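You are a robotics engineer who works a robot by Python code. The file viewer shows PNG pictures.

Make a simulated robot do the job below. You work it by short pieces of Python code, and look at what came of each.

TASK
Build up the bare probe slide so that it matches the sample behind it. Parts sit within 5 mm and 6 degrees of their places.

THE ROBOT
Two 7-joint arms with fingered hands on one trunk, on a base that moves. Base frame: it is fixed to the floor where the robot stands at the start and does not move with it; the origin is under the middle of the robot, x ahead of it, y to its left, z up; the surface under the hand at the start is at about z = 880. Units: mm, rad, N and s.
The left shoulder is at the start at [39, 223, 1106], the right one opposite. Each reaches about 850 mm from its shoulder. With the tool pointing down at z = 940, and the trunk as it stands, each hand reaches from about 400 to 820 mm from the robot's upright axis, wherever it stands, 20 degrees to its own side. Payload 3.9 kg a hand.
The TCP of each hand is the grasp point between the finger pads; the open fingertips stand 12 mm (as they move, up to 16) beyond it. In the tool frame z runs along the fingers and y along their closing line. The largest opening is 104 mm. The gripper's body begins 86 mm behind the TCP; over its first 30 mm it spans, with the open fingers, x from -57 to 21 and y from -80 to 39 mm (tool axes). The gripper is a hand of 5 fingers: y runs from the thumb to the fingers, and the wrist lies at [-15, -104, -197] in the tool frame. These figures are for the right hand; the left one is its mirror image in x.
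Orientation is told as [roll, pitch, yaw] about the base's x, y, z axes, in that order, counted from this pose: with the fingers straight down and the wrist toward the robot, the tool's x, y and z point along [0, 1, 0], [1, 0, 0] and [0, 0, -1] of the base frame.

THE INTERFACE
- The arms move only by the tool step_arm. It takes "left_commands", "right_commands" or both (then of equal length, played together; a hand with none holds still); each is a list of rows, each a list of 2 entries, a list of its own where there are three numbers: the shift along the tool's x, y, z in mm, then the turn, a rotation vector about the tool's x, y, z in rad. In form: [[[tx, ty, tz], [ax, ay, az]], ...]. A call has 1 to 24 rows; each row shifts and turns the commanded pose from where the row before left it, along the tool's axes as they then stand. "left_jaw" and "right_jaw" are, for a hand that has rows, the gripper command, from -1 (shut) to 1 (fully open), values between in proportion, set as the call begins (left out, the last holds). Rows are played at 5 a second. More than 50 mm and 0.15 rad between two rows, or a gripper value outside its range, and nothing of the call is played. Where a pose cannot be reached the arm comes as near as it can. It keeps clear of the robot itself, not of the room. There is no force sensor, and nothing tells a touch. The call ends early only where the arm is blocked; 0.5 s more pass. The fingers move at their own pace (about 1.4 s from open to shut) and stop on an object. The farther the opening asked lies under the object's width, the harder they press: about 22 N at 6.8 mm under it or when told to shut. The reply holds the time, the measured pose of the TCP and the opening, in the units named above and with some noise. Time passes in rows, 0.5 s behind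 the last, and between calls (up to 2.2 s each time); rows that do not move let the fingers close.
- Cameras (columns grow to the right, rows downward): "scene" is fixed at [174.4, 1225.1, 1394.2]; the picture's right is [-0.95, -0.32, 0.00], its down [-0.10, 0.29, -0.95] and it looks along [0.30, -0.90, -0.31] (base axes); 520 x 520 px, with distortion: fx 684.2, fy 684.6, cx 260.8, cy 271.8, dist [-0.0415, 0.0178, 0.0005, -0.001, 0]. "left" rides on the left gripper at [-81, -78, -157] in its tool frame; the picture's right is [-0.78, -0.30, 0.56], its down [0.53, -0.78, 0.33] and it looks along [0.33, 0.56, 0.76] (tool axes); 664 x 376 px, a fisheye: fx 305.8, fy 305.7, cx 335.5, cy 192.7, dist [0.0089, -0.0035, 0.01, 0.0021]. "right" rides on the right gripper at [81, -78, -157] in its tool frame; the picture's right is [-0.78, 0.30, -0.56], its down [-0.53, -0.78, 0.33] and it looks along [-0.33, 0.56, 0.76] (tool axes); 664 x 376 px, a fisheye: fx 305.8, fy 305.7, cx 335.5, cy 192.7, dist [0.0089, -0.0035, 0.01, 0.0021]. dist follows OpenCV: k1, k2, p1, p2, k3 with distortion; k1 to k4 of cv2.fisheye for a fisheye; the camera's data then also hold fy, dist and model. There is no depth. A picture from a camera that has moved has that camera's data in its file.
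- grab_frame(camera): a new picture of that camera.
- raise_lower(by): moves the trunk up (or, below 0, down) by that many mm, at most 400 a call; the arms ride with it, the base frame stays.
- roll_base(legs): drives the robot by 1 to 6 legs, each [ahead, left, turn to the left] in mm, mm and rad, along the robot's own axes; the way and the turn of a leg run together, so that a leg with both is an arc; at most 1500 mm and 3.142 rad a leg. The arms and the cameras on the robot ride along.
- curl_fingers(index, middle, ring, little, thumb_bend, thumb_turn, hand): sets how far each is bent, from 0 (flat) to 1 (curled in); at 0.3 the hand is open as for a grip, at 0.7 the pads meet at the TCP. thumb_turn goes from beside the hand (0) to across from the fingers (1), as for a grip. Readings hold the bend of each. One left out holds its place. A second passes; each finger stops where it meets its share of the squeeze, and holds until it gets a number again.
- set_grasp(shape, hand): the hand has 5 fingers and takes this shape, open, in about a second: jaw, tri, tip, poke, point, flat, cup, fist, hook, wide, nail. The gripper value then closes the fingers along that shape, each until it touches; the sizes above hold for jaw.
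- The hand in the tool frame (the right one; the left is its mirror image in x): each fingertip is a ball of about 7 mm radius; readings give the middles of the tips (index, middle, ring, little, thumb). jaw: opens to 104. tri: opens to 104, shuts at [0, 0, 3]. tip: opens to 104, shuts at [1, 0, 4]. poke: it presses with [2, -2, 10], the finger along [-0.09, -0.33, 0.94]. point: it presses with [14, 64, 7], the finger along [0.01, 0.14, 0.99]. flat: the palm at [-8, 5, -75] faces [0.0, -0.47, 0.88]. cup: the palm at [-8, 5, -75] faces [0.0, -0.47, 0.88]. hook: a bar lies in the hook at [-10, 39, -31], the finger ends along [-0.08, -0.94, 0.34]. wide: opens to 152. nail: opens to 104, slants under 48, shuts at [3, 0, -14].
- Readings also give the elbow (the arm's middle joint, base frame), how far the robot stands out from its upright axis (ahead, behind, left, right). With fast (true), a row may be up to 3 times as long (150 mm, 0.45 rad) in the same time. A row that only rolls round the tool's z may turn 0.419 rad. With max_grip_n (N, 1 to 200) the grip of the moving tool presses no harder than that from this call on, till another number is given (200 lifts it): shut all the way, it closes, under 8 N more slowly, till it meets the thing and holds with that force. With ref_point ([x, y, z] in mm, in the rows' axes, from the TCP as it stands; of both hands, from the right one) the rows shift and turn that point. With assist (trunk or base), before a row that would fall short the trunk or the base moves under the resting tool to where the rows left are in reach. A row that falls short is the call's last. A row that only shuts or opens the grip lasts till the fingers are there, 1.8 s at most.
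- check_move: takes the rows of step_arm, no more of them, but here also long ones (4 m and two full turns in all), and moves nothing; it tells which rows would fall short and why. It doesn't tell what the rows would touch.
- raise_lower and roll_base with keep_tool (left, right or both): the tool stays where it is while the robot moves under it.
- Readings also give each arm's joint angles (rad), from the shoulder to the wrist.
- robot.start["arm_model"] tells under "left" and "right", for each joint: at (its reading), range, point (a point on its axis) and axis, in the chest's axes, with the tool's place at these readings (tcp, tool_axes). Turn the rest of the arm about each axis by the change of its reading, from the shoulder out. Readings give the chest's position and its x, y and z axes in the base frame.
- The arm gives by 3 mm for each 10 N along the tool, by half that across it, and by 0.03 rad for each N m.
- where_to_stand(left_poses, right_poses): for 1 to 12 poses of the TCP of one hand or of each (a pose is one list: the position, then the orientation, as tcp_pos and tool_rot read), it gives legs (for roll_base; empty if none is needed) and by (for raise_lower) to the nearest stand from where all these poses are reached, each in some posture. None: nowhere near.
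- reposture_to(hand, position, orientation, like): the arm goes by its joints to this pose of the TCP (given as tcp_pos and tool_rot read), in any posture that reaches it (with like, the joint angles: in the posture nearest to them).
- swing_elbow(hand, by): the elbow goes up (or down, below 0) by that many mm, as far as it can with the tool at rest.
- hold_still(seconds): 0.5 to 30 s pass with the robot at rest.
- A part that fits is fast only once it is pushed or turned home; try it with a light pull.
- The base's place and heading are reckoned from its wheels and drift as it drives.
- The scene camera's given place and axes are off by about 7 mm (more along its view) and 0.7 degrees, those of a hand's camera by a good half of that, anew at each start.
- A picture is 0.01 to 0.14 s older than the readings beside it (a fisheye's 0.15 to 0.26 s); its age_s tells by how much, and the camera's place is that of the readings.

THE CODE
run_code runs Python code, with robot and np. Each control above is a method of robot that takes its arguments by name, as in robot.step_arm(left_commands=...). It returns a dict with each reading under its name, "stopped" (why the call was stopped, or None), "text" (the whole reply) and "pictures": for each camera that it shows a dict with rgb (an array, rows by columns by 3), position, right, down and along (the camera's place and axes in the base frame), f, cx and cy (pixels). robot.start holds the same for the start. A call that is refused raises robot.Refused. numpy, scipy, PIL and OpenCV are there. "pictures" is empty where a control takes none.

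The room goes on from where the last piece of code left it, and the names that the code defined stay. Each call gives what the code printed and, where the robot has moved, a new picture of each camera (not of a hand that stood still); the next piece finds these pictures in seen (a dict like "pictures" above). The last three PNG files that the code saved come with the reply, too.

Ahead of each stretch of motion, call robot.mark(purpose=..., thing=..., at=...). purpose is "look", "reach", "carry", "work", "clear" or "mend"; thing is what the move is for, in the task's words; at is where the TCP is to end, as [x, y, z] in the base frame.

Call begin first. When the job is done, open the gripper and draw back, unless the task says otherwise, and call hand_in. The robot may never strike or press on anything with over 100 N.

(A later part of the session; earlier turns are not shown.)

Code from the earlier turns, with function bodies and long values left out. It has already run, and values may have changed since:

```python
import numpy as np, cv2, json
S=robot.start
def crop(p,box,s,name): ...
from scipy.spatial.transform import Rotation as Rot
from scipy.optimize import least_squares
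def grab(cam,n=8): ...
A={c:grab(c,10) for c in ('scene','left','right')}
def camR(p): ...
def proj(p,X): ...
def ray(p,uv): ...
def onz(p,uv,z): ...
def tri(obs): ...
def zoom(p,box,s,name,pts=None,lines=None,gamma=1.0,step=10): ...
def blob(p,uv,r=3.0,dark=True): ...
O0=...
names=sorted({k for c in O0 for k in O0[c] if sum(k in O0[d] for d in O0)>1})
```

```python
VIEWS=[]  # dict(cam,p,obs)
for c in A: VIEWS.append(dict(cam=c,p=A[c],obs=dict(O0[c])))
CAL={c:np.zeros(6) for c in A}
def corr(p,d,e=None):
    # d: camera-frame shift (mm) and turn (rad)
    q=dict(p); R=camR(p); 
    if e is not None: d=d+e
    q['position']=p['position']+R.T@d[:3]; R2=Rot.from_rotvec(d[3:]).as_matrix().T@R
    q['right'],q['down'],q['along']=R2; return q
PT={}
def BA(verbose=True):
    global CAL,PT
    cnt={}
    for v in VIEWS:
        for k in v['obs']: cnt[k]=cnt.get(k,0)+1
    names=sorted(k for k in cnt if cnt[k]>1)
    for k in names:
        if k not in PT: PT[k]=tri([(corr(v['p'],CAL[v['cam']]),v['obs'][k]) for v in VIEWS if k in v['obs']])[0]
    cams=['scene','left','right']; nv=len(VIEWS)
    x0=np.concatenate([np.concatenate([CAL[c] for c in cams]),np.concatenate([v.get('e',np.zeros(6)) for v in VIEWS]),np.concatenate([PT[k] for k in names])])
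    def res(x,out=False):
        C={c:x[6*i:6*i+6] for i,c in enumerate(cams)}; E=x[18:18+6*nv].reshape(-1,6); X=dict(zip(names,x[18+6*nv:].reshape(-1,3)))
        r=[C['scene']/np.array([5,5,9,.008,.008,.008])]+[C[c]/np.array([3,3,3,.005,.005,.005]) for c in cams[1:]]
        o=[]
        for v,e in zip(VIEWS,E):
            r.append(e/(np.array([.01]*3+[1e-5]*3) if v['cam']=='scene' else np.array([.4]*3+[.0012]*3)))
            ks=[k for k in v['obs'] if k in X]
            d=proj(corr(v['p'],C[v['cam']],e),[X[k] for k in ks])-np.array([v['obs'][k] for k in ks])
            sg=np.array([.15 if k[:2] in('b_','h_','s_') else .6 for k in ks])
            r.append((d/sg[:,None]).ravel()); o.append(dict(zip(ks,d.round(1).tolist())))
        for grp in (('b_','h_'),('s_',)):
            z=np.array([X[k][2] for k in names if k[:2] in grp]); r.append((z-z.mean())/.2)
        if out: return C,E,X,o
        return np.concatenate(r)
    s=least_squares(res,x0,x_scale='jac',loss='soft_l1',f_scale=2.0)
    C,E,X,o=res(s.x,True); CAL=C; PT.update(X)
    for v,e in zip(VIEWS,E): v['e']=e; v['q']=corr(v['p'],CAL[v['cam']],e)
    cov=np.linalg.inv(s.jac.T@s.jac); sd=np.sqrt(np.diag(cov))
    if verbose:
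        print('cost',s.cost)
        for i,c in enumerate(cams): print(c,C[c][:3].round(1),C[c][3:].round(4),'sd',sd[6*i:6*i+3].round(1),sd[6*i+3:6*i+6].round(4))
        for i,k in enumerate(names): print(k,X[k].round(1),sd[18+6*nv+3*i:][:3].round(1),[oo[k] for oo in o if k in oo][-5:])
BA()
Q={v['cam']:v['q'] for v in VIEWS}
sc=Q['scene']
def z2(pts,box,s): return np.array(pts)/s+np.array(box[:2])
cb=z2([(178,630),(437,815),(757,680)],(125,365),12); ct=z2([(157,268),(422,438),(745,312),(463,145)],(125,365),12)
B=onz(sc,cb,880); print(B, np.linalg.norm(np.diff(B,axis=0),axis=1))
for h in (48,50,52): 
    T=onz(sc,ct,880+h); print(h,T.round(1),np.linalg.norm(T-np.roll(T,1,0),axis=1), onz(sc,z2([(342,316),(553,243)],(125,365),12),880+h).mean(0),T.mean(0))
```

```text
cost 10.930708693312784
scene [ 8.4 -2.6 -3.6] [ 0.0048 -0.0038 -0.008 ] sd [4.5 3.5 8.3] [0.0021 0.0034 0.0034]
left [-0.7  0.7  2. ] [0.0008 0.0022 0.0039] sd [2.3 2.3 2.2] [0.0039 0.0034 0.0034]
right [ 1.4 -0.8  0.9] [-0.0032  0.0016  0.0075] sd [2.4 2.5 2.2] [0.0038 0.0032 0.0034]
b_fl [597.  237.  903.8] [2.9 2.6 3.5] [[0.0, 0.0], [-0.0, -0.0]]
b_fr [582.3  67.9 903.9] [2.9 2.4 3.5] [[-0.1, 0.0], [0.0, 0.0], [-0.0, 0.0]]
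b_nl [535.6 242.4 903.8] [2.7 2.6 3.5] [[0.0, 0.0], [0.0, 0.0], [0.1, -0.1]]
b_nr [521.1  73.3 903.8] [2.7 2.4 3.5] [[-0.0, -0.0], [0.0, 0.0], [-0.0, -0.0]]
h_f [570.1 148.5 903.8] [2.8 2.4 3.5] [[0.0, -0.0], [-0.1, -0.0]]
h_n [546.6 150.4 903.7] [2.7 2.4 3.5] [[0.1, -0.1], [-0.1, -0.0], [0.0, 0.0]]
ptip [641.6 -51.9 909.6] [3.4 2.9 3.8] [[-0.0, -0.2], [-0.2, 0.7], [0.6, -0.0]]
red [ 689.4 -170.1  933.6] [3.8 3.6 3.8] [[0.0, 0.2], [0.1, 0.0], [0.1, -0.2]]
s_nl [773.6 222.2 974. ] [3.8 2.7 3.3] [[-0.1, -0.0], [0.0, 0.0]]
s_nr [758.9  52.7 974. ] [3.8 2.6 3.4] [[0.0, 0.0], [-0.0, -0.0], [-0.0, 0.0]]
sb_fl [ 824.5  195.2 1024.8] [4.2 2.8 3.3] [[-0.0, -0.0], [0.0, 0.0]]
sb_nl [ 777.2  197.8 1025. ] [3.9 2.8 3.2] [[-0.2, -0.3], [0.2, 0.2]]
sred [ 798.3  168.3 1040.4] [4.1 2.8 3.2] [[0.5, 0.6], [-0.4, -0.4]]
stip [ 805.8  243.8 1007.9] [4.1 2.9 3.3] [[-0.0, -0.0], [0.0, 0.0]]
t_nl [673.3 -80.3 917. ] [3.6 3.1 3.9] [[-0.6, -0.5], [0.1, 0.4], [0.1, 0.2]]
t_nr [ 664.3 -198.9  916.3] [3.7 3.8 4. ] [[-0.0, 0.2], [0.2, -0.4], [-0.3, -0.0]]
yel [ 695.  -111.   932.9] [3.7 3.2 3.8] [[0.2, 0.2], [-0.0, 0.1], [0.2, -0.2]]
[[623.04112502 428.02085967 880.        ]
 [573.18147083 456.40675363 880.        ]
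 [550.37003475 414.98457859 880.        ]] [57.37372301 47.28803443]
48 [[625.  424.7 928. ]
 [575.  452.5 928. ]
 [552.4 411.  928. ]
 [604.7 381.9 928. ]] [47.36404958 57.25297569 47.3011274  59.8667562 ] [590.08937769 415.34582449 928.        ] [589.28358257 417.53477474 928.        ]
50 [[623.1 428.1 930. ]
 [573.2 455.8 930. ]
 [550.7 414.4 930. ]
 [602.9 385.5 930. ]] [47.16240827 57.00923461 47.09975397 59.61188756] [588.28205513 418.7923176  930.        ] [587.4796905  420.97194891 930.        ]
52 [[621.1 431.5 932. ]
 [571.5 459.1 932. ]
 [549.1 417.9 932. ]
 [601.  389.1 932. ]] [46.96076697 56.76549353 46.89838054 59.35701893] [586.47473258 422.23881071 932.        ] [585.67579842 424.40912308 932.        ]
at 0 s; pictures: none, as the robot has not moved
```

```python
np.set_printoptions(suppress=True,linewidth=160)
def frame(pre='b_'):
    u=(PT['b_fl']-PT['b_fr']+PT['b_nl']-PT['b_nr']); u[2]=0; u/=np.linalg.norm(u); w=np.array([u[1],-u[0],0])
    o=np.mean([PT[k] for k in('b_fl','b_fr','b_nl','b_nr')],0)
    return o,np.array([w,u,[0,0,1]]).T   # plate axes: X away from robot, Y along the rail to the stop
PO,PR=frame(); print(PO,PR,np.degrees(np.arctan2(PR[1,0],PR[0,0])))
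def toP(X): return (np.asarray(X)-PO)@PR
def frP(x): return np.asarray(x,float)@PR.T+PO
for k in ('b_fl','b_nr','h_f','h_n'): print(k,toP(PT[k]).round(1))
L,Rr=Q['left'],Q['right']
def vert(p,top,bot,z):
    T=onz(p,top,z)[0]; zs=np.arange(z-80,z+80,.1); u=proj(p,np.c_[np.full(len(zs),T[0]),np.full(len(zs),T[1]),zs]); return T.round(1),zs[np.argmin(np.linalg.norm(u-bot,axis=1))]
print('plate',vert(sc,z2((512,545),(190,310),10),z2((512,645),(190,310),10),PO[2]),vert(sc,z2((95,460),(190,310),10),z2((98,563),(190,310),10),PO[2]))
print('corners',toP(onz(L,z2([(62,492),(183,855),(1073,440),(885,70)],(390,185),7),PO[2])).round(1))
def T2(*a):
    X,e=tri(a); return toP(X).round(1),e
print('rail far side start',T2((L,z2((470,428),(390,185),7)),(Rr,z2((541,281),(45,20),8))))
print('rail far tip',T2((L,z2((497,437),(390,185),7)),(Rr,z2((552,312),(45,20),8))))
print('rail near tip',T2((L,z2((533,525),(390,185),7)),(Rr,z2((486,372),(45,20),8))))
print('rail near side start',T2((L,z2((512,550),(390,185),7)),(Rr,z2((440,362),(45,20),8))))
for h in (8,10,12):
    print(h,toP(onz(L,z2([(220,541),(470,428),(497,437),(533,525),(512,550),(270,663)],(390,185),7),PO[2]+h)).round(1).tolist())
    print(h,'scene',toP(onz(sc,z2([(335,345),(452,248),(575,266),(478,368)],(190,310),10),PO[2]+h)).round(1).tolist())
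print('stop',toP(onz(L,z2([(143,540),(190,518),(208,720),(255,700)],(390,185),7),PO[2]+14)).round(1).tolist())
# sample
SO=PT['s_nl']-(PT['b_nl']-PO)
toS=lambda X:(np.asarray(X)-SO)@PR
for k in ('s_nr','sb_fl','sb_nl','sred','stip'): print(k,toS(PT[k]).round(1))
print('car top',toS(onz(L,z2([(175,332),(233,470),(457,322),(387,187)],(310,50),7),PT['sb_nl'][2])).round(1).tolist())
print('car bot',toS(onz(L,z2([(357,587),(570,450)],(310,50),7),SO[2])).round(1).tolist())
print('yel bot',toS(onz(L,z2([(582,440),(645,397)],(310,50),7),SO[2])).round(1).tolist(),'top',toS(onz(L,z2([(552,405),(622,358)],(310,50),7),SO[2]+14)).round(1).tolist())
print('red top',toS(onz(L,z2([(228,243),(268,220),(322,327),(277,353)],(310,50),7),PT['sred'][2])).round(1).tolist())
print('handle',toS(onz(L,z2([(556,163),(622,268)],(310,50),7),SO[2]+34)).round(1).tolist())
print('tray yel',onz(L,z2([(205,298),(292,252),(467,428),(378,478)],(525,35),10),PT['yel'][2]).round(1).tolist())
print('tray red',onz(L,z2([(522,152),(572,122),(708,250),(660,282)],(525,35),10),PT['red'][2]).round(1).tolist())
print('probe R',onz(Rr,z2([(98,287),(265,405),(487,590),(632,700),(785,838),(682,640),(585,765),(835,780),(735,893),(520,535),(447,630)],(242,78),10),PT['ptip'][2]).round(1).tolist())
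```

```text
[559.00209575 155.14050952 903.82056297] [[ 0.99628716  0.08609235  0.        ]
 [-0.08609235  0.99628716  0.        ]
 [ 0.          0.          1.        ]] -4.938842017835504
b_fl [30.9 84.8  0. ]
b_nr [-30.7 -84.8  -0. ]
h_f [11.6 -5.6 -0. ]
h_n [-11.9  -5.8  -0.1]
plate (array([526.7, 253.5, 903.8]), np.float64(885.4205629699352)) (array([605.4, 246. , 903.8]), np.float64(884.520562969935))
corners [[ 39.7  93.8   0. ]
 [-41.3  94.    0. ]
 [-40.7 -95.    0. ]
 [ 40.1 -95.4   0. ]]
rail far side start (array([10.4,  8. , 15.7]), [array([-0. ,  0.4]), array([ 0.3, -0.1])])
rail far tip (array([ 8.3,  3.8, 12. ]), [array([ 0. , -0.4]), array([-0.4,  0.1])])
rail near tip (array([-8.9,  3.7,  9.8]), [array([ 0.1, -1.2]), array([-1. ,  0.3])])
rail near side start (array([-13.1,   9.6,  11.8]), [array([ 0. , -0.1]), array([-0.1,  0. ])])
8 [[13.7, 63.3, 8.0], [12.8, 8.7, 8.0], [8.8, 4.5, 8.0], [-9.9, 4.6, 8.0], [-12.6, 10.2, 8.0], [-13.2, 62.2, 8.0]]
8 scene [[14.7, 50.4, 8.0], [14.8, 3.1, 8.0], [-8.8, 1.3, 8.0], [-12.3, 48.9, 8.0]]
10 [[13.2, 62.8, 10.0], [12.3, 8.5, 10.0], [8.3, 4.3, 10.0], [-10.3, 4.4, 10.0], [-12.9, 9.9, 10.0], [-13.6, 61.7, 10.0]]
10 scene [[12.6, 54.5, 10.0], [12.8, 7.3, 10.0], [-10.8, 5.5, 10.0], [-14.2, 52.9, 10.0]]
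12 [[12.7, 62.3, 12.0], [11.8, 8.2, 12.0], [7.8, 4.1, 12.0], [-10.7, 4.2, 12.0], [-13.3, 9.7, 12.0], [-14.0, 61.2, 12.0]]
12 scene [[10.6, 58.5, 12.0], [10.7, 11.5, 12.0], [-12.7, 9.8, 12.0], [-16.1, 57.0, 12.0]]
stop [[18.9, 76.5, 14.0], [19.0, 65.9, 14.0], [-20.0, 76.1, 14.0], [-19.9, 65.9, 14.0]]
s_nr [-30.9 -85.3  -0. ]
sb_fl [22.2 62.4 50.7]
sb_nl [-25.2  60.9  50.9]
sred [-1.6 33.3 66.3]
stip [ -0.6 109.2  33.9]
car top [[21.7, 62.4, 50.9], [-24.5, 61.1, 50.9], [-24.2, 6.7, 50.9], [22.1, 6.6, 50.9]]
car bot [[-24.0, 61.2, 0.0], [-23.1, 5.5, 0.0]]
yel bot [[-22.5, 2.2, 0.0], [-21.5, -14.3, 0.0]] top [[-22.2, 2.6, 14.0], [-21.4, -15.2, 14.0]]
red top [[17.5, 39.2, 66.3], [16.3, 29.3, 66.3], [-20.7, 28.3, 66.3], [-19.7, 38.7, 66.3]]
handle [[18.3, -25.6, 34.0], [-19.1, -25.9, 34.0]]
tray yel [[718.0, -104.5, 932.9], [715.8, -121.9, 932.9], [673.8, -118.4, 932.9], [675.8, -100.9, 932.9]]
tray red [[706.1, -165.6, 933.6], [705.2, -176.9, 933.6], [673.5, -173.8, 933.6], [674.0, -162.8, 933.6]]
probe R [[640.9, -51.2, 909.6], [640.4, -82.7, 909.6], [635.4, -127.0, 909.6], [634.0, -155.4, 909.6], [628.9, -187.4, 909.6], [650.1, -158.2, 909.6], [618.2, -153.3, 909.6], [644.7, -191.1, 909.6], [614.3, -183.5, 909.6], [648.4, -127.2, 909.6], [624.5, -124.6, 909.6]]
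at 0 s; pictures: none, as the robot has not moved
```

```python
from scipy.spatial.transform import Slerp
R0=np.array([[0,1,0],[1,0,0],[0,0,-1.]]).T
def Rrpy(a): return Rot.from_euler('xyz',a).as_matrix()@R0
def rpy(R): return Rot.from_matrix(R@R0.T).as_euler('xyz')
MOUNT={}
for h in('left','right'):
    p=S['pictures'][h]; Rt=Rrpy(S[h+'_tool_rot']); MOUNT[h]=(Rt.T@(p['position']-np.array(S[h+'_tcp_pos'])),camR(p)@Rt)
    print(h,MOUNT[h][0].round(2),MOUNT[h][1].round(4).tolist(),S[h+'_tcp_pos'])
def toolpose(p,h):
    Rt=MOUNT[h][1].T@camR(p); Rt=Rt.T
    return p['position']-Rt@MOUNT[h][0],Rt
CMD={h:toolpose(A[h],h) for h in('left','right')}
for h in CMD: print(h,CMD[h][0].round(2),rpy(CMD[h][1]).round(4))
ps=[robot.grab_frame(camera='left')['pictures']['left'] for i in range(6)]
print(np.array([np.r_[toolpose(p,'left')[0],rpy(toolpose(p,'left')[1])] for p in ps]).round(4))
def rows_from(start,poses):
    p,R=start; out=[]
    for q,Q_ in poses:
        out.append([(R.T@(q-p)).tolist(),Rot.from_matrix(R.T@Q_).as_rotvec().tolist()]); p,R=q,Q_
    return out
def path(start,wps,v=35,w=.11,n=None,blend=25,ease=True):
    # smooth path through waypoints (pos,R) with rounded corners, eased at both ends
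    Ps=[np.asarray(start[0],float)]+[np.asarray(a,float) for a,b in wps]; Rs=[start[1]]+[b for a,b in wps]
    seg=[max(np.linalg.norm(Ps[i+1]-Ps[i]),Rot.from_matrix(Rs[i].T@Rs[i+1]).magnitude()*v/w,1e-3) for i in range(len(wps))]
    s=np.r_[0,np.cumsum(seg)]; sl=Slerp(s,Rot.from_matrix(Rs)); Ps=np.array(Ps)
    if n is None: n=int(min(24,max(2,np.ceil(s[-1]/v*(1.3 if ease else 1)))))
    t=np.arange(1,n+1)/n
    if ease:
        tt=np.linspace(0,1,401); vel=np.sin(np.clip(np.minimum(tt,1-tt)/.3,0,1)*np.pi/2)+.05; c=np.cumsum(vel); c=(c-c[0])/(c[-1]-c[0]); t=np.interp(t,tt,c)
    out=[]
    for u in t*s[-1]:
        b=min(blend,u,s[-1]-u); us=np.clip(u+np.linspace(-b,b,9),0,s[-1])
        out.append((np.array([np.interp(us,s,Ps[:,k]).mean() for k in range(3)]),sl(us).mean().as_matrix()))
    return out
LAST=None
def show(r,hs=('left','right')):
    print('t',r.get('t'),'stopped',r['stopped'])
    for h in hs: print(h,r[h+'_tcp_pos'],r[h+'_tool_rot'],'cmd',CMD[h][0].round(1),rpy(CMD[h][1]).round(3),'w',r[h+'_width'],r[h+'_fingertips'])
def play(left=None,right=None,check=False,**kw):
    global LAST
    d={k:v for k,v in(('left',left),('right',right)) if v is not None}; n=max(len(v) for v in d.values())
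    args={h+'_commands':rows_from(CMD[h],v+[v[-1]]*(n-len(v))) for h,v in d.items()}
    if check: return robot.check_move(**args)['text']
    r=robot.step_arm(**args,**kw); LAST=r
    for h,v in d.items(): CMD[h]=v[-1]
    show(r,list(d))
    if r['stopped']: print(r['text'])
    return r
yawP=np.arctan2(PR[1,0],PR[0,0])
B=onz(sc,cb,885); T=onz(sc,ct,935); print(B,T,T.mean(0))
Rg=Rrpy([0,0,np.radians(60.5)]); c=T.mean(0)
print(play(left=path(CMD['left'],[(np.r_[c[:2],1000],Rg),(np.r_[c[:2],912],Rg)]),check=True))
print(robot.where_to_stand(left_poses=[[*c[:2],912,0,0,np.radians(60.5)],[*frP([0,-35,27]),0,0,yawP],[*frP([0,35,27]),0,0,yawP]],right_poses=[[695,-111,926,.4,0,yawP],[*frP([0,-6,10]),.4,0,yawP],[*frP([0,-6,10]),0,0,yawP],[*frP([0,34,60]),0,0,yawP]])['text'])
```

```text
left [ -82.55  -77.58 -155.35] [[-0.7768, -0.2956, 0.5561], [0.5339, -0.7774, 0.3326], [0.334, 0.5553, 0.7616]] [540.9, 204.0, 1164.6]
right [  81.54  -78.93 -156.86] [[-0.7748, 0.2968, -0.5583], [-0.5366, -0.7756, 0.3325], [-0.3343, 0.5572, 0.7601]] [411.3, -150.5, 1112.6]
left [ 540.9  204.  1164.6] [0.    0.002 0.002]
right [ 411.3 -150.5 1112.6] [-0.     0.003 -0.002]
[[ 540.9    204.    1164.6      0.       0.002    0.002]
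 [ 540.9    204.    1164.6      0.       0.002    0.002]
 [ 540.9    204.    1164.6      0.       0.002    0.002]
 [ 540.9    204.    1164.6      0.       0.002    0.002]
 [ 540.9    204.    1164.6      0.       0.002    0.002]
 [ 540.9    204.    1164.6      0.       0.002    0.002]]
[[618.62347808 435.71594918 885.        ]
 [569.24529433 463.82773435 885.        ]
 [546.65413721 422.80555313 885.        ]] [[618.19484651 436.65015084 935.        ]
 [568.88175697 464.02104559 935.        ]
 [546.61195937 423.09094432 935.        ]
 [598.19127842 394.4973966  935.        ]] [582.96996032 429.56488434 935.        ]
every row is in reach
left fingertips at the last pose, as now bent (base frame): [[616.0, 476.0, 909.0], [602.0, 485.0, 908.0], [588.0, 495.0, 912.0], [573.0, 499.0, 930.0], [553.0, 377.0, 910.0]]
legs: [[75.0, 75.0, 0.0]]
by: 0.0
at 0 s; pictures: scene
```

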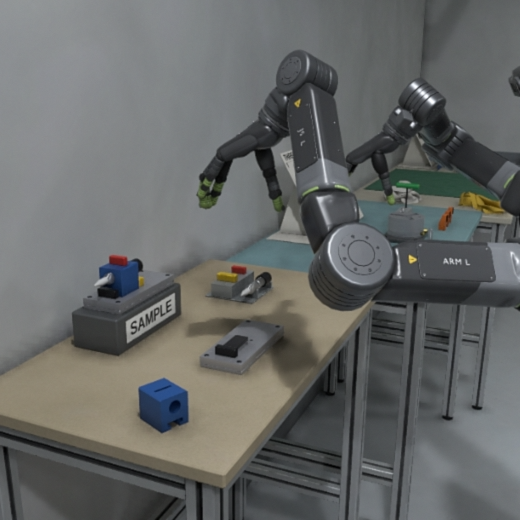

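```python
def Rp(roll=0,pitch=0,yaw=0): return Rot.from_euler('z',yawP+yaw).as_matrix()@Rrpy([roll,pitch,0])
def chk(h,poses):
    return robot.check_move(**{h+'_commands':rows_from(CMD[h],poses)})['text']
print('L',chk('left',[(np.r_[c[:2],1000],Rg),(np.r_[c[:2],912],Rg),(np.r_[c[:2],1000],Rg),(frP([0,-35,80]),Rp()),(frP([0,-35,25]),Rp()),(frP([0,35,25]),Rp())]))
for roll in (0,.3,.45):
    print('Y',roll,chk('right',[(np.array([695,-111,1000.]),Rp(roll)),(np.array([695,-111,925.]),Rp(roll)),(np.array([695,-111,1000.]),Rp(roll)),(frP([0,-6,60]),Rp(roll)),(frP([0,-6,8]),Rp(roll))]))
print('P',chk('right',[(np.array([631,-171,1000.]),Rp()),(np.array([631,-171,910.]),Rp()),(np.array([631,-171,960.]),Rp()),(frP([0,-120,34]),Rp()),(frP([0,-10,34]),Rp())]))
print('R',chk('right',[(np.array([689,-170,1000.]),Rp()),(np.array([689,-170,925.]),Rp()),(np.array([689,-170,1000.]),Rp()),(frP([0,34,110]),Rp()),(frP([0,34,58]),Rp())]))
print(onz(sc,[(222,487),(365,316),(0,420)],885))
```

```text
L every row is in reach
left fingertips at the last pose, as now bent (base frame): [[618.0, 178.0, 926.0], [621.0, 195.0, 925.0], [623.0, 212.0, 929.0], [621.0, 227.0, 948.0], [502.0, 194.0, 927.0]]
Y 0 every row is in reach
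right fingertips at the last pose, as now bent (base frame): [[615.0, 151.0, 911.0], [615.0, 134.0, 910.0], [613.0, 117.0, 914.0], [610.0, 102.0, 933.0], [498.0, 155.0, 912.0]]
Y 0.3 every row is in reach
right fingertips at the last pose, as now bent (base frame): [[615.0, 151.0, 913.0], [615.0, 135.0, 907.0], [613.0, 118.0, 906.0], [610.0, 98.0, 920.0], [498.0, 155.0, 912.0]]
Y 0.45 every row is in reach
right fingertips at the last pose, as now bent (base frame): [[615.0, 151.0, 914.0], [615.0, 137.0, 906.0], [614.0, 120.0, 902.0], [610.0, 98.0, 913.0], [498.0, 156.0, 912.0]]
P every row is in reach
right fingertips at the last pose, as now bent (base frame): [[615.0, 147.0, 937.0], [614.0, 130.0, 936.0], [613.0, 113.0, 940.0], [610.0, 98.0, 959.0], [498.0, 151.0, 938.0]]
R right hand would fall short: row 4, 5 (row 4: the arm would meet the other arm; short by 35.0 mm and 0.0 rad; the last pose is in reach with the trunk moved by -50.0 mm; with assist the robot looks for a place from which the rows are in reach)
right fingertips at the last pose, as now bent (base frame): [[619.0, 191.0, 961.0], [618.0, 173.0, 960.0], [617.0, 157.0, 964.0], [613.0, 142.0, 983.0], [501.0, 195.0, 962.0]]
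[[441.06600269 553.40012731 885.        ]
 [380.64829457 -82.89390584 885.        ]
 [807.72368593 511.58692981 885.        ]]
at 0 s; pictures: scene
```

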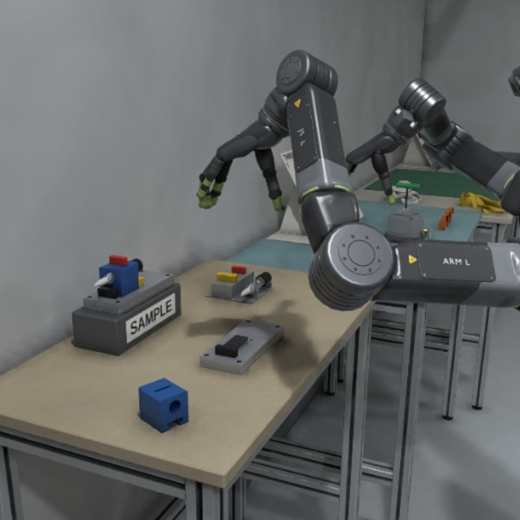

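```python
robot.mark(purpose='reach',thing='blue carriage',at=[float(c[0]),float(c[1]),912.])
r=robot.set_grasp(shape='tri',hand='left'); print(r['text'])
r=play(left=path(CMD['left'],[(np.r_[c[:2],1000],Rg)],v=35,w=.11),left_jaw=0.7)
print(r['text'])
for h,p in r['pictures'].items():
    if h!='scene':
        Rt=Rrpy(r[h+'_tool_rot']); print(h,Rt.T@(p['position']-np.array(r[h+'_tcp_pos'])),(camR(p)@Rt).round(4).tolist())
```

```text
t: 0.9
left_tcp_pos: [541.1, 203.7, 1164.6]
left_tool_rot: [0.0, 0.002, 0.004]
left_width: 102.3
left_shape: tri
left_bend: [0.31, 0.3, 0.92, 0.92, 0.3, 0.97]
left_fingertips: [[-8.0, 57.8, 3.5], [8.6, 59.1, 3.8], [25.1, -7.1, -49.5], [36.0, -10.0, -54.8], [0.2, -59.3, 1.9]]
left_joint angles: [1.705, 0.541, -0.721, 1.583, 1.004, -2.012, 0.684]
left_elbow: [325.6, 377.9, 1132.3]
right_tcp_pos: [411.5, -150.9, 1112.6]
right_tool_rot: [0.0, 0.003, -0.002]
right_width: 103.6
right_shape: jaw
right_bend: [0.3, 0.3, 0.3, 0.3, 0.3, 0.97]
right_fingertips: [[5.4, 58.4, 2.2], [-11.8, 58.5, 3.6], [-27.6, 59.2, 0.3], [-43.3, 57.9, -18.8], [0.0, -59.2, 1.7]]
right_joint angles: [2.028, 0.792, -1.213, 2.129, 1.475, -1.803, 1.292]
right_elbow: [264.0, -444.9, 1197.9]
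trunk travel left (down, up): [-225.0, 166.0]
robot x, y, heading: [-0.7, -1.5, 0.003]
stands out: [617.0, 404.0, 461.0, 515.0]
chest position: [1.2, 0.4, 1108.7]
chest axes: [[0.9948, 0.0, -0.1018], [0.0, 1.0, 0.0001], [0.1018, -0.0001, 0.9948]]
t 4.5 stopped None
left [583.0, 430.0, 1000.8] [-0.001, 0.004, 1.054] cmd [ 583.   429.6 1000. ] [0.    0.    1.056] w 87.9 [[-8.0, 50.8, 3.7], [7.9, 51.2, 4.7], [25.3, -7.2, -54.4], [37.2, -8.1, -61.3], [-0.8, -51.4, 3.2]]
t: 4.5
left_tcp_pos: [583.0, 430.0, 1000.8]
left_tool_rot: [-0.001, 0.004, 1.054]
left_width: 87.9
left_shape: tri
left_bend: [0.36, 0.36, 0.95, 0.96, 0.36, 0.98]
left_fingertips: [[-8.0, 50.8, 3.7], [7.9, 51.2, 4.7], [25.3, -7.2, -54.4], [37.2, -8.1, -61.3], [-0.8, -51.4, 3.2]]
left_joint angles: [1.613, 0.902, -1.18, 1.433, 0.815, -1.831, 1.358]
left_elbow: [256.4, 468.6, 1101.0]
right_tcp_pos: [411.5, -149.0, 1113.3]
right_tool_rot: [0.0, 0.003, -0.002]
right_width: 103.6
right_shape: jaw
right_bend: [0.3, 0.3, 0.3, 0.3, 0.3, 0.97]
right_fingertips: [[5.4, 58.4, 2.2], [-11.8, 58.5, 3.6], [-27.6, 59.2, 0.3], [-43.3, 57.9, -18.8], [0.0, -59.2, 1.7]]
right_joint angles: [2.028, 0.791, -1.215, 2.129, 1.475, -1.803, 1.293]
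right_elbow: [264.1, -444.0, 1199.0]
left joints allow a turn about the tool's z of: [2.443, -1.222]
trunk travel left (down, up): [-225.0, 166.0]
robot x, y, heading: [-0.7, -1.5, 0.003]
stands out: [628.0, 404.0, 543.0, 514.0]
chest position: [0.2, 2.1, 1109.8]
chest axes: [[0.9948, -0.0001, -0.1015], [0.0, 1.0, -0.0006], [0.1015, 0.0006, 0.9948]]
at 5 s; pictures: scene, left
```

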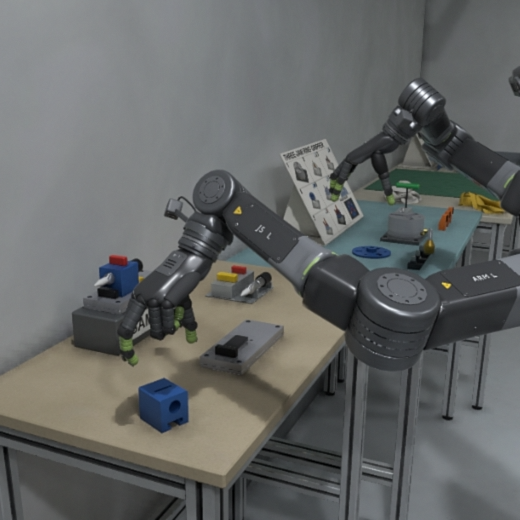

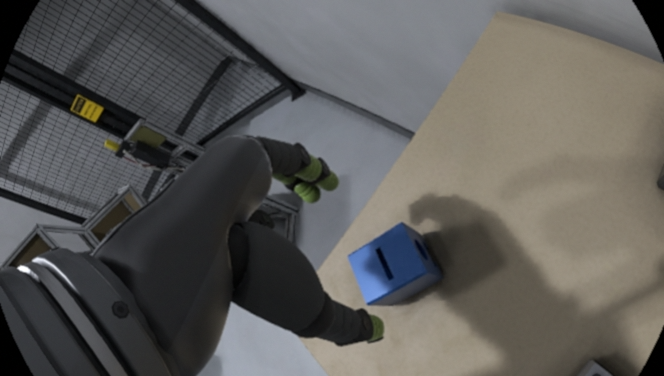

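```python
L1=grab('left',5); S1=grab('scene',4)
for p in (L1,):
    Rt=Rrpy(r['left_tool_rot']); print(Rt.T@(p['position']-np.array(r['left_tcp_pos'])),(camR(p)@Rt).round(4).tolist())
zoom(L1,(335,210,460,320),9,'a.png',gamma=.6)
zoom(S1,(100,230,240,440),5,'b.png',gamma=.6)
zoom(L1,(550,330,664,376),8,'c.png',gamma=.7)
```

```text
[ -83.00063127  -79.61111234 -157.09989179] [[-0.7759, -0.2985, 0.5558], [0.5364, -0.7758, 0.3323], [0.332, 0.5559, 0.7621]]
at 5 s; pictures: a.png, b.png, c.png
```

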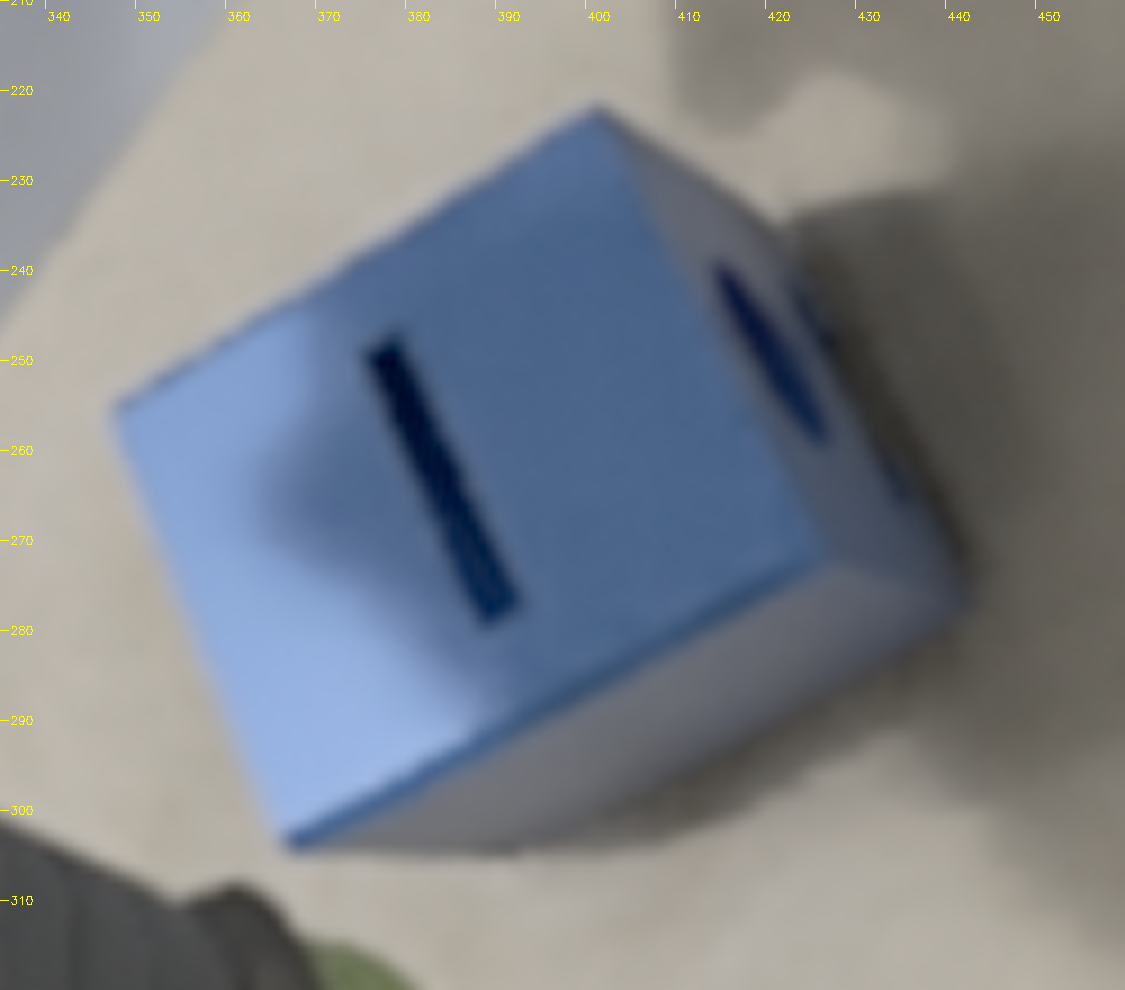

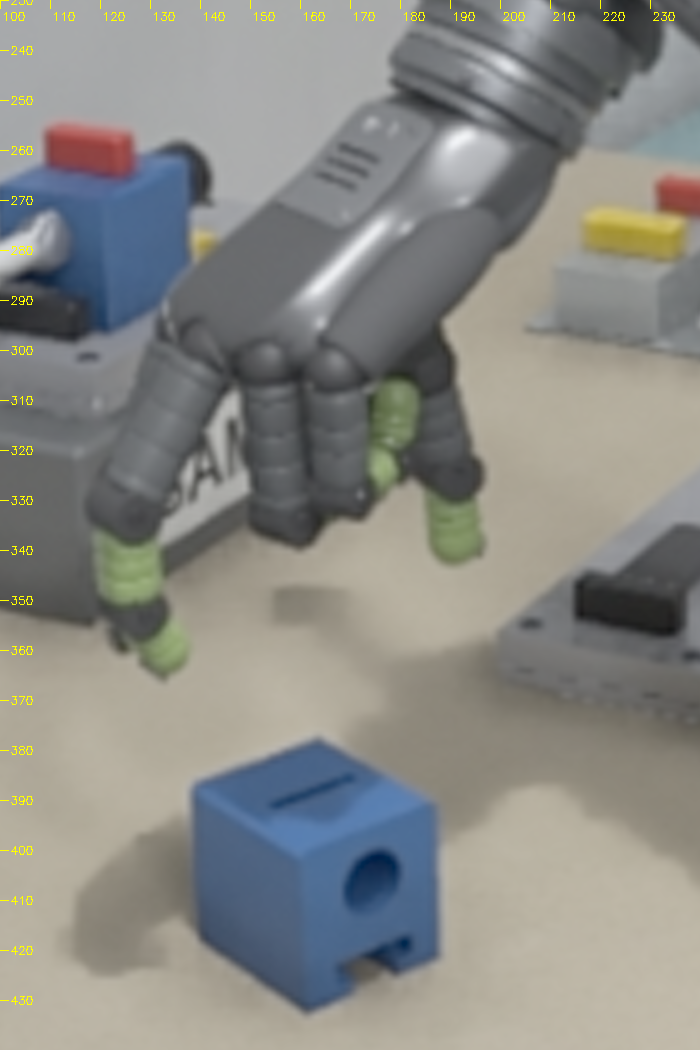

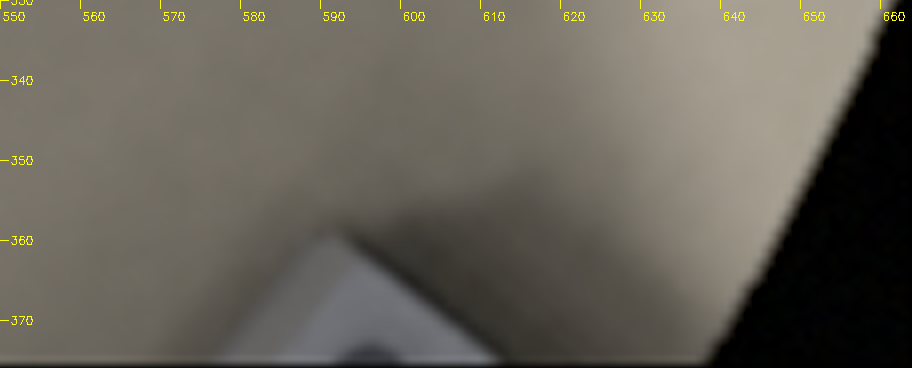

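```python
Ml=np.array([[-0.7758,-0.2970,0.5567],[0.5356,-0.7763,0.3325],[0.3334,0.5561,0.7613]]); u_,_,v_=np.linalg.svd(Ml); Ml=u_@v_
Mr=Ml*np.array([-1,1,1]); Mr[0]*=-1
NOM={'left':(np.array([-81,-78,-157.]),Ml),'right':(np.array([81,-78,-157.]),Mr)}
print(Mr.round(3),np.linalg.det(Mr),np.linalg.det(Ml))
def setpose(p,h,r):
    q=dict(p); Rt=Rrpy(r[h+'_tool_rot']); t=np.array(r[h+'_tcp_pos'])
    q['given']=(p['position'],camR(p)) if 'given' not in p else p['given']
    q['position']=t+Rt@NOM[h][0]; q['right'],q['down'],q['along']=NOM[h][1]@Rt.T; q['tool']=(t,Rt); return q
for v in VIEWS:
    if v['cam']!='scene': v['p']=setpose(v['p'],v['cam'],S)
L1=setpose(L1,'left',r)
# carriage top corners: a=(end A seen by left cam, far side) ...
lt=z2([(598,101),(826,553),(281,853),(108,408)],(335,210),9); lb=z2([(972,605)],(335,210),9)
VIEWS[0]['obs'].update(c_1=ct[0],c_4=ct[1],c_3=ct[2],c_2=ct[3],c_slot=z2([(447,279)],(125,365),12)[0])
VIEWS.append(dict(cam='left',p=L1,obs=dict(c_1=lt[0],c_2=lt[1],c_3=lt[2],c_4=lt[3],c_slot=z2([(442,481)],(335,210),9)[0])))
BA()
sc=VIEWS[0]['q']; q=VIEWS[-1]['q']
zt=np.mean([PT['c_%d'%i][2] for i in(1,2,3,4)]); T=onz(q,lt,zt); print(T,np.linalg.norm(T-np.roll(T,1,0),axis=1))
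sl=onz(q,z2([(362,350),(402,328),(523,606),(483,630)],(335,210),9),zt)
ax=(T[0]+T[1]-T[2]-T[3]); ax/=np.linalg.norm(ax); print('axis',np.degrees(np.arctan2(ax[1],ax[0])),'slot',((sl-T.mean(0))@np.array([ax,[-ax[1],ax[0],0]]).T).round(1),T.mean(0))
print(vert(q,lt[1],lb[0],zt),vert(sc,ct[1],cb[1],zt))
t,Rt=L1['tool']
for yy in (5,15,25):
    zs=np.arange(-50,10,.5); u=proj(sc,[t+Rt@[25,yy,z] for z in zs]); i=np.argmin(abs(u[:,1]-339.5)); print(yy,zs[i],u[i])
```

```text
[[-0.776  0.297 -0.557]
 [-0.536 -0.776  0.332]
 [-0.333  0.556  0.761]] 0.9999999999999996 0.9999999999999996
cost 10.955952895069741
scene [ 7.3 -3.  -4.5] [ 0.0049 -0.0032 -0.0077] sd [4.1 3.3 5.8] [0.0021 0.0033 0.0034]
left [ 0.2 -0.   2.8] [-0.0001  0.0023  0.0028] sd [1.9 2.2 2.2] [0.0038 0.0033 0.0033]
right [ 0.7 -0.9 -0.2] [-0.0024  0.0025  0.007 ] sd [2.3 2.4 2.2] [0.0038 0.0032 0.0033]
b_fl [597.3 237.7 904.6] [2.7 1.4 3.3] [[0.0, 0.0], [-0.0, -0.0]]
b_fr [582.4  68.6 904.6] [2.7 1.9 3.3] [[-0.1, 0.0], [0.0, 0.0], [-0.0, 0.0]]
b_nl [535.8 243.2 904.5] [2.5 1.4 3.2] [[0.0, 0.0], [-0.0, 0.0], [0.1, -0.0]]
b_nr [521.3  74.  904.5] [2.5 1.8 3.2] [[-0.0, -0.0], [0.0, -0.0], [-0.0, -0.0]]
c_1 [619.7 435.9 934.9] [2.  2.  3.3] [[-0.2, -0.0], [-0.0, 0.1]]
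c_2 [597.9 395.  935.7] [1.9 1.9 3.4] [[0.4, 0.0], [0.0, -0.2]]
c_3 [548.1 421.8 934.5] [2.  2.  3.3] [[-0.1, 0.0], [-0.0, 0.1]]
c_4 [570.5 462.8 934.5] [2.  2.1 3.3] [[-0.1, -0.0], [-0.0, 0.1]]
c_slot [584.2 428.4 935.9] [1.9 2.  3.3] [[0.0, 0.0], [0.0, -0.0]]
h_f [570.3 149.2 904.5] [2.6 1.6 3.3] [[0.0, -0.0], [-0.1, -0.0]]
h_n [546.8 151.1 904.4] [2.5 1.6 3.3] [[0.1, -0.1], [-0.1, -0.0], [0.0, 0.0]]
ptip [641.6 -51.2 910.3] [3.1 2.7 3.6] [[-0.0, -0.2], [-0.2, 0.7], [0.6, -0.0]]
red [ 689.3 -169.5  934.4] [3.5 3.5 3.6] [[0.0, 0.2], [0.1, 0.0], [0.1, -0.2]]
s_nl [773.9 222.8 974.8] [3.2 1.7 3.2] [[-0.1, -0.0], [0.0, 0.0]]
s_nr [759.   53.3 974.8] [3.3 2.2 3.2] [[0.0, 0.0], [-0.0, -0.0], [-0.0, 0.0]]
sb_fl [ 824.7  195.7 1025.5] [3.6 2.  3.2] [[-0.0, -0.0], [0.0, 0.0]]
sb_nl [ 777.4  198.4 1025.8] [3.4 1.9 3.1] [[-0.2, -0.3], [0.2, 0.2]]
sred [ 798.6  168.8 1041.1] [3.5 2.  3.2] [[0.5, 0.6], [-0.4, -0.4]]
stip [ 806.1  244.3 1008.7] [3.5 1.9 3.2] [[-0.0, -0.0], [0.0, 0.0]]
t_nl [673.4 -79.6 917.7] [3.3 2.9 3.6] [[-0.6, -0.5], [0.1, 0.4], [0.1, 0.2]]
t_nr [ 664.2 -198.2  917. ] [3.5 3.8 3.7] [[-0.0, 0.2], [0.2, -0.3], [-0.3, -0.0]]
yel [ 695.  -110.4  933.6] [3.4 3.1 3.6] [[0.2, 0.2], [-0.0, 0.1], [0.2, -0.2]]
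[[619.82097416 435.92195188 934.89592161]
 [597.74981407 395.21708545 934.89592161]
 [548.30434356 421.6994007  934.89592161]
 [570.68757236 462.58252475 934.89592161]] [55.90060212 46.30358797 56.09070845 46.60942783]
axis -28.328664784539736 slot [[ -2.   14.8]
 [  2.4  14.6]
 [  2.  -13.9]
 [ -2.3 -14. ]] [584.14067604 428.8552407  934.89592161]
(array([597.7, 395.2, 934.9]), np.float64(884.7959216073156)) (array([570. , 463.4, 934.9]), np.float64(884.9959216073156))
5 -22.0 [167.21968423 339.5404339 ]
15 -25.0 [161.02229131 339.45187894]
25 -28.0 [154.72921612 339.36156174]
at 5 s; pictures: none, as the robot has not moved
```

```python
PO,PR=frame(); yawP=np.arctan2(PR[1,0],PR[0,0])
def circ(cn,a,b,rad,n=24): 
    t=np.linspace(0,2*np.pi,n+1); return np.asarray(cn)+rad*(np.outer(np.cos(t),a)+np.outer(np.sin(t),b))
cc=T.mean(0); ay=np.array([-ax[1],ax[0],0]); ez=np.array([0,0,1.])
zoom(q,(335,210,460,320),7,'a.png',gamma=.6,lines=[circ(cc+28*ax-16*ez,ay,ez,11.5)])
zoom(corr(S1,CAL['scene']),(125,365,205,440),10,'b.png',gamma=.6,lines=[circ(cc-28*ax-16*ez,ay,ez,11.5)])
Rg=Rrpy([0,0,np.radians(61.7)]); g=np.array([584.1,428.9,919.])
robot.mark(purpose='reach',thing='blue carriage',at=g.tolist())
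r=play(left=path(CMD['left'],[(g,Rg)],v=18),left_jaw=0.35)
r=play(left=[CMD['left']]*4,left_jaw=-1)
```

```text
t 6.2 stopped None
left [584.2, 428.0, 916.8] [-0.004, 0.004, 1.08] cmd [584.1 428.9 919. ] [0.    0.    1.077] w 69.7 [[-9.5, 41.4, 4.4], [8.9, 42.2, 4.3], [25.3, -7.2, -54.4], [36.2, -7.5, -61.4], [-0.3, -43.1, 3.0]]
t 8.6 stopped None
left [584.2, 428.1, 916.5] [-0.004, 0.006, 1.08] cmd [584.1 428.9 919. ] [0.    0.    1.077] w 40.2 [[-9.2, 28.0, 3.7], [9.2, 28.4, 2.7], [24.4, -5.9, -64.1], [36.4, -6.5, -69.4], [0.6, -29.1, 3.3]]
at 9 s; pictures: scene, left, a.png, b.png
```

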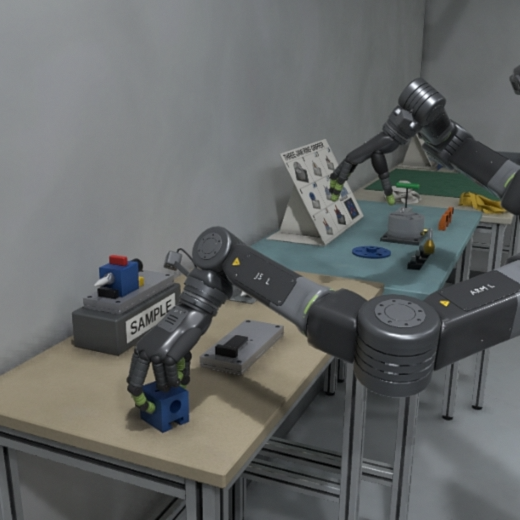

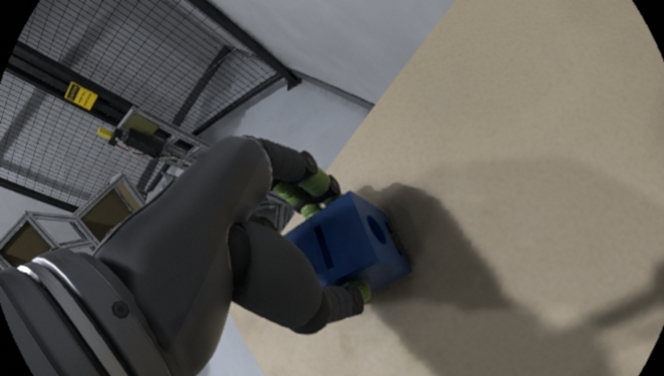

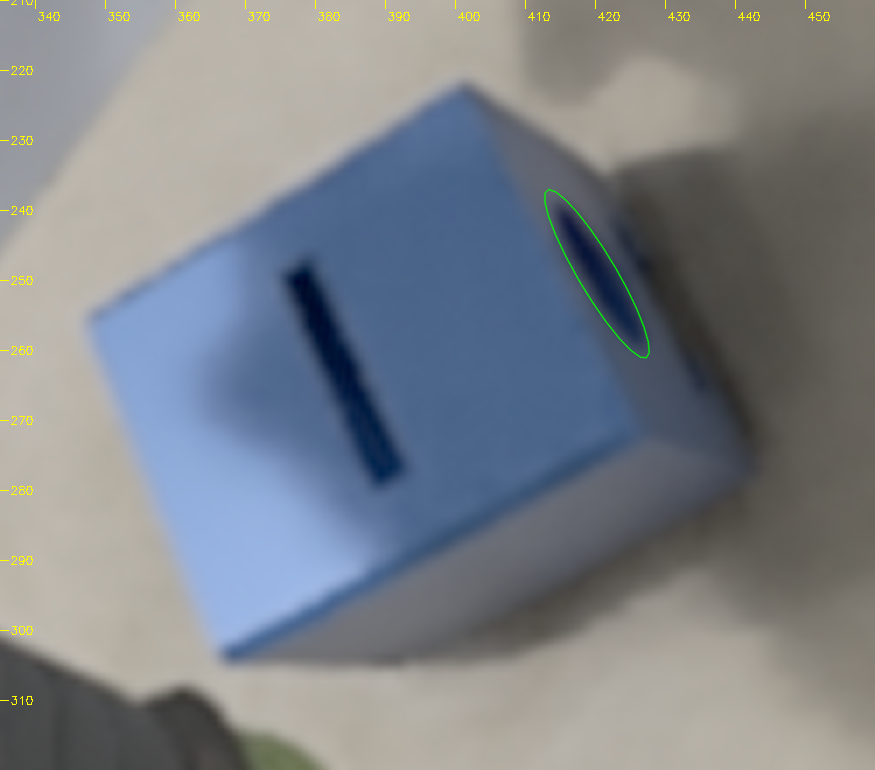

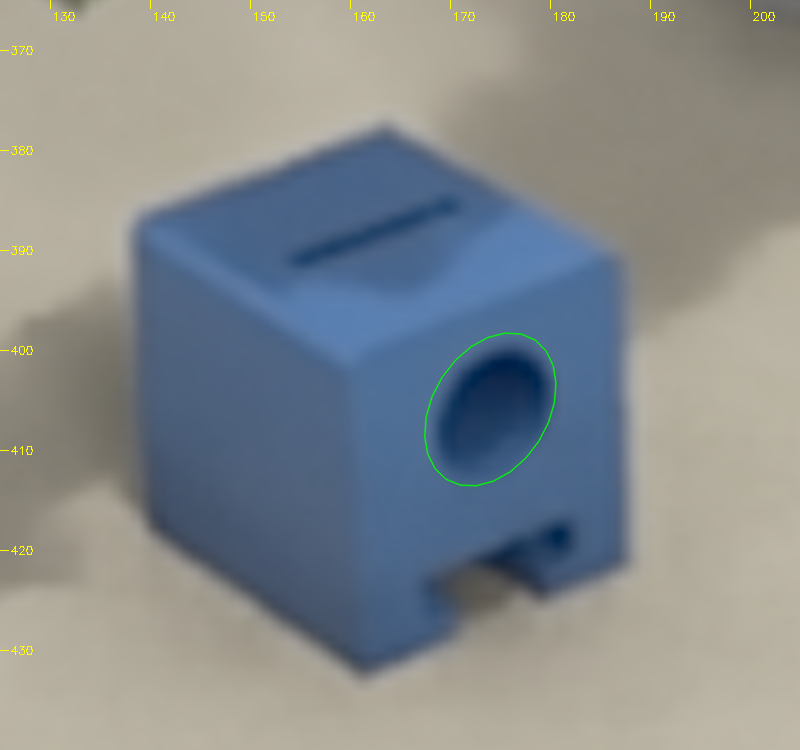

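```python
L2=setpose(grab('left',6),'left',LAST); S2=grab('scene',3)
def boxlines(o,R,lo,hi):
    x0,y0,z0=lo;x1,y1,z1=hi
    Ls=[[(x0,y0,z1),(x1,y0,z1),(x1,y1,z1),(x0,y1,z1),(x0,y0,z1)],[(x0,y0,z0),(x1,y0,z0),(x1,y1,z0),(x0,y1,z0),(x0,y0,z0)]]+[[(x,y,z0),(x,y,z1)] for x in(x0,x1) for y in(y0,y1)]
    return [np.array(l,float)@R.T+o for l in Ls]
def carlines(o,R): return boxlines(o,R,(-23,-28,0),(23,28,50))+boxlines(o,R,(-14.3,-2.2,50),(14.3,2.2,50))[:1]+[circ(o+R@[0,-28,34],R[:,0],R[:,2],10.3)]
Co=np.r_[cc[:2],884.9]; CR=Rot.from_euler('z',np.radians(61.67)).as_matrix()
q=corr(L2,CAL['left'])
zoom(q,(275,170,425,320),7,'a.png',gamma=.5)
zoom(q,(275,170,425,320),7,'b.png',gamma=.5,lines=carlines(Co,CR))
zoom(corr(S2,CAL['scene']),(115,345,205,440),9,'c.png',gamma=.6,lines=carlines(Co,CR))
print(L2['position'],L2['given'][0])
```

```text
[ 618.76609352  322.25973781 1074.28790853] [ 618.7  321.  1075.5]
at 9 s; pictures: a.png, b.png, c.png
```

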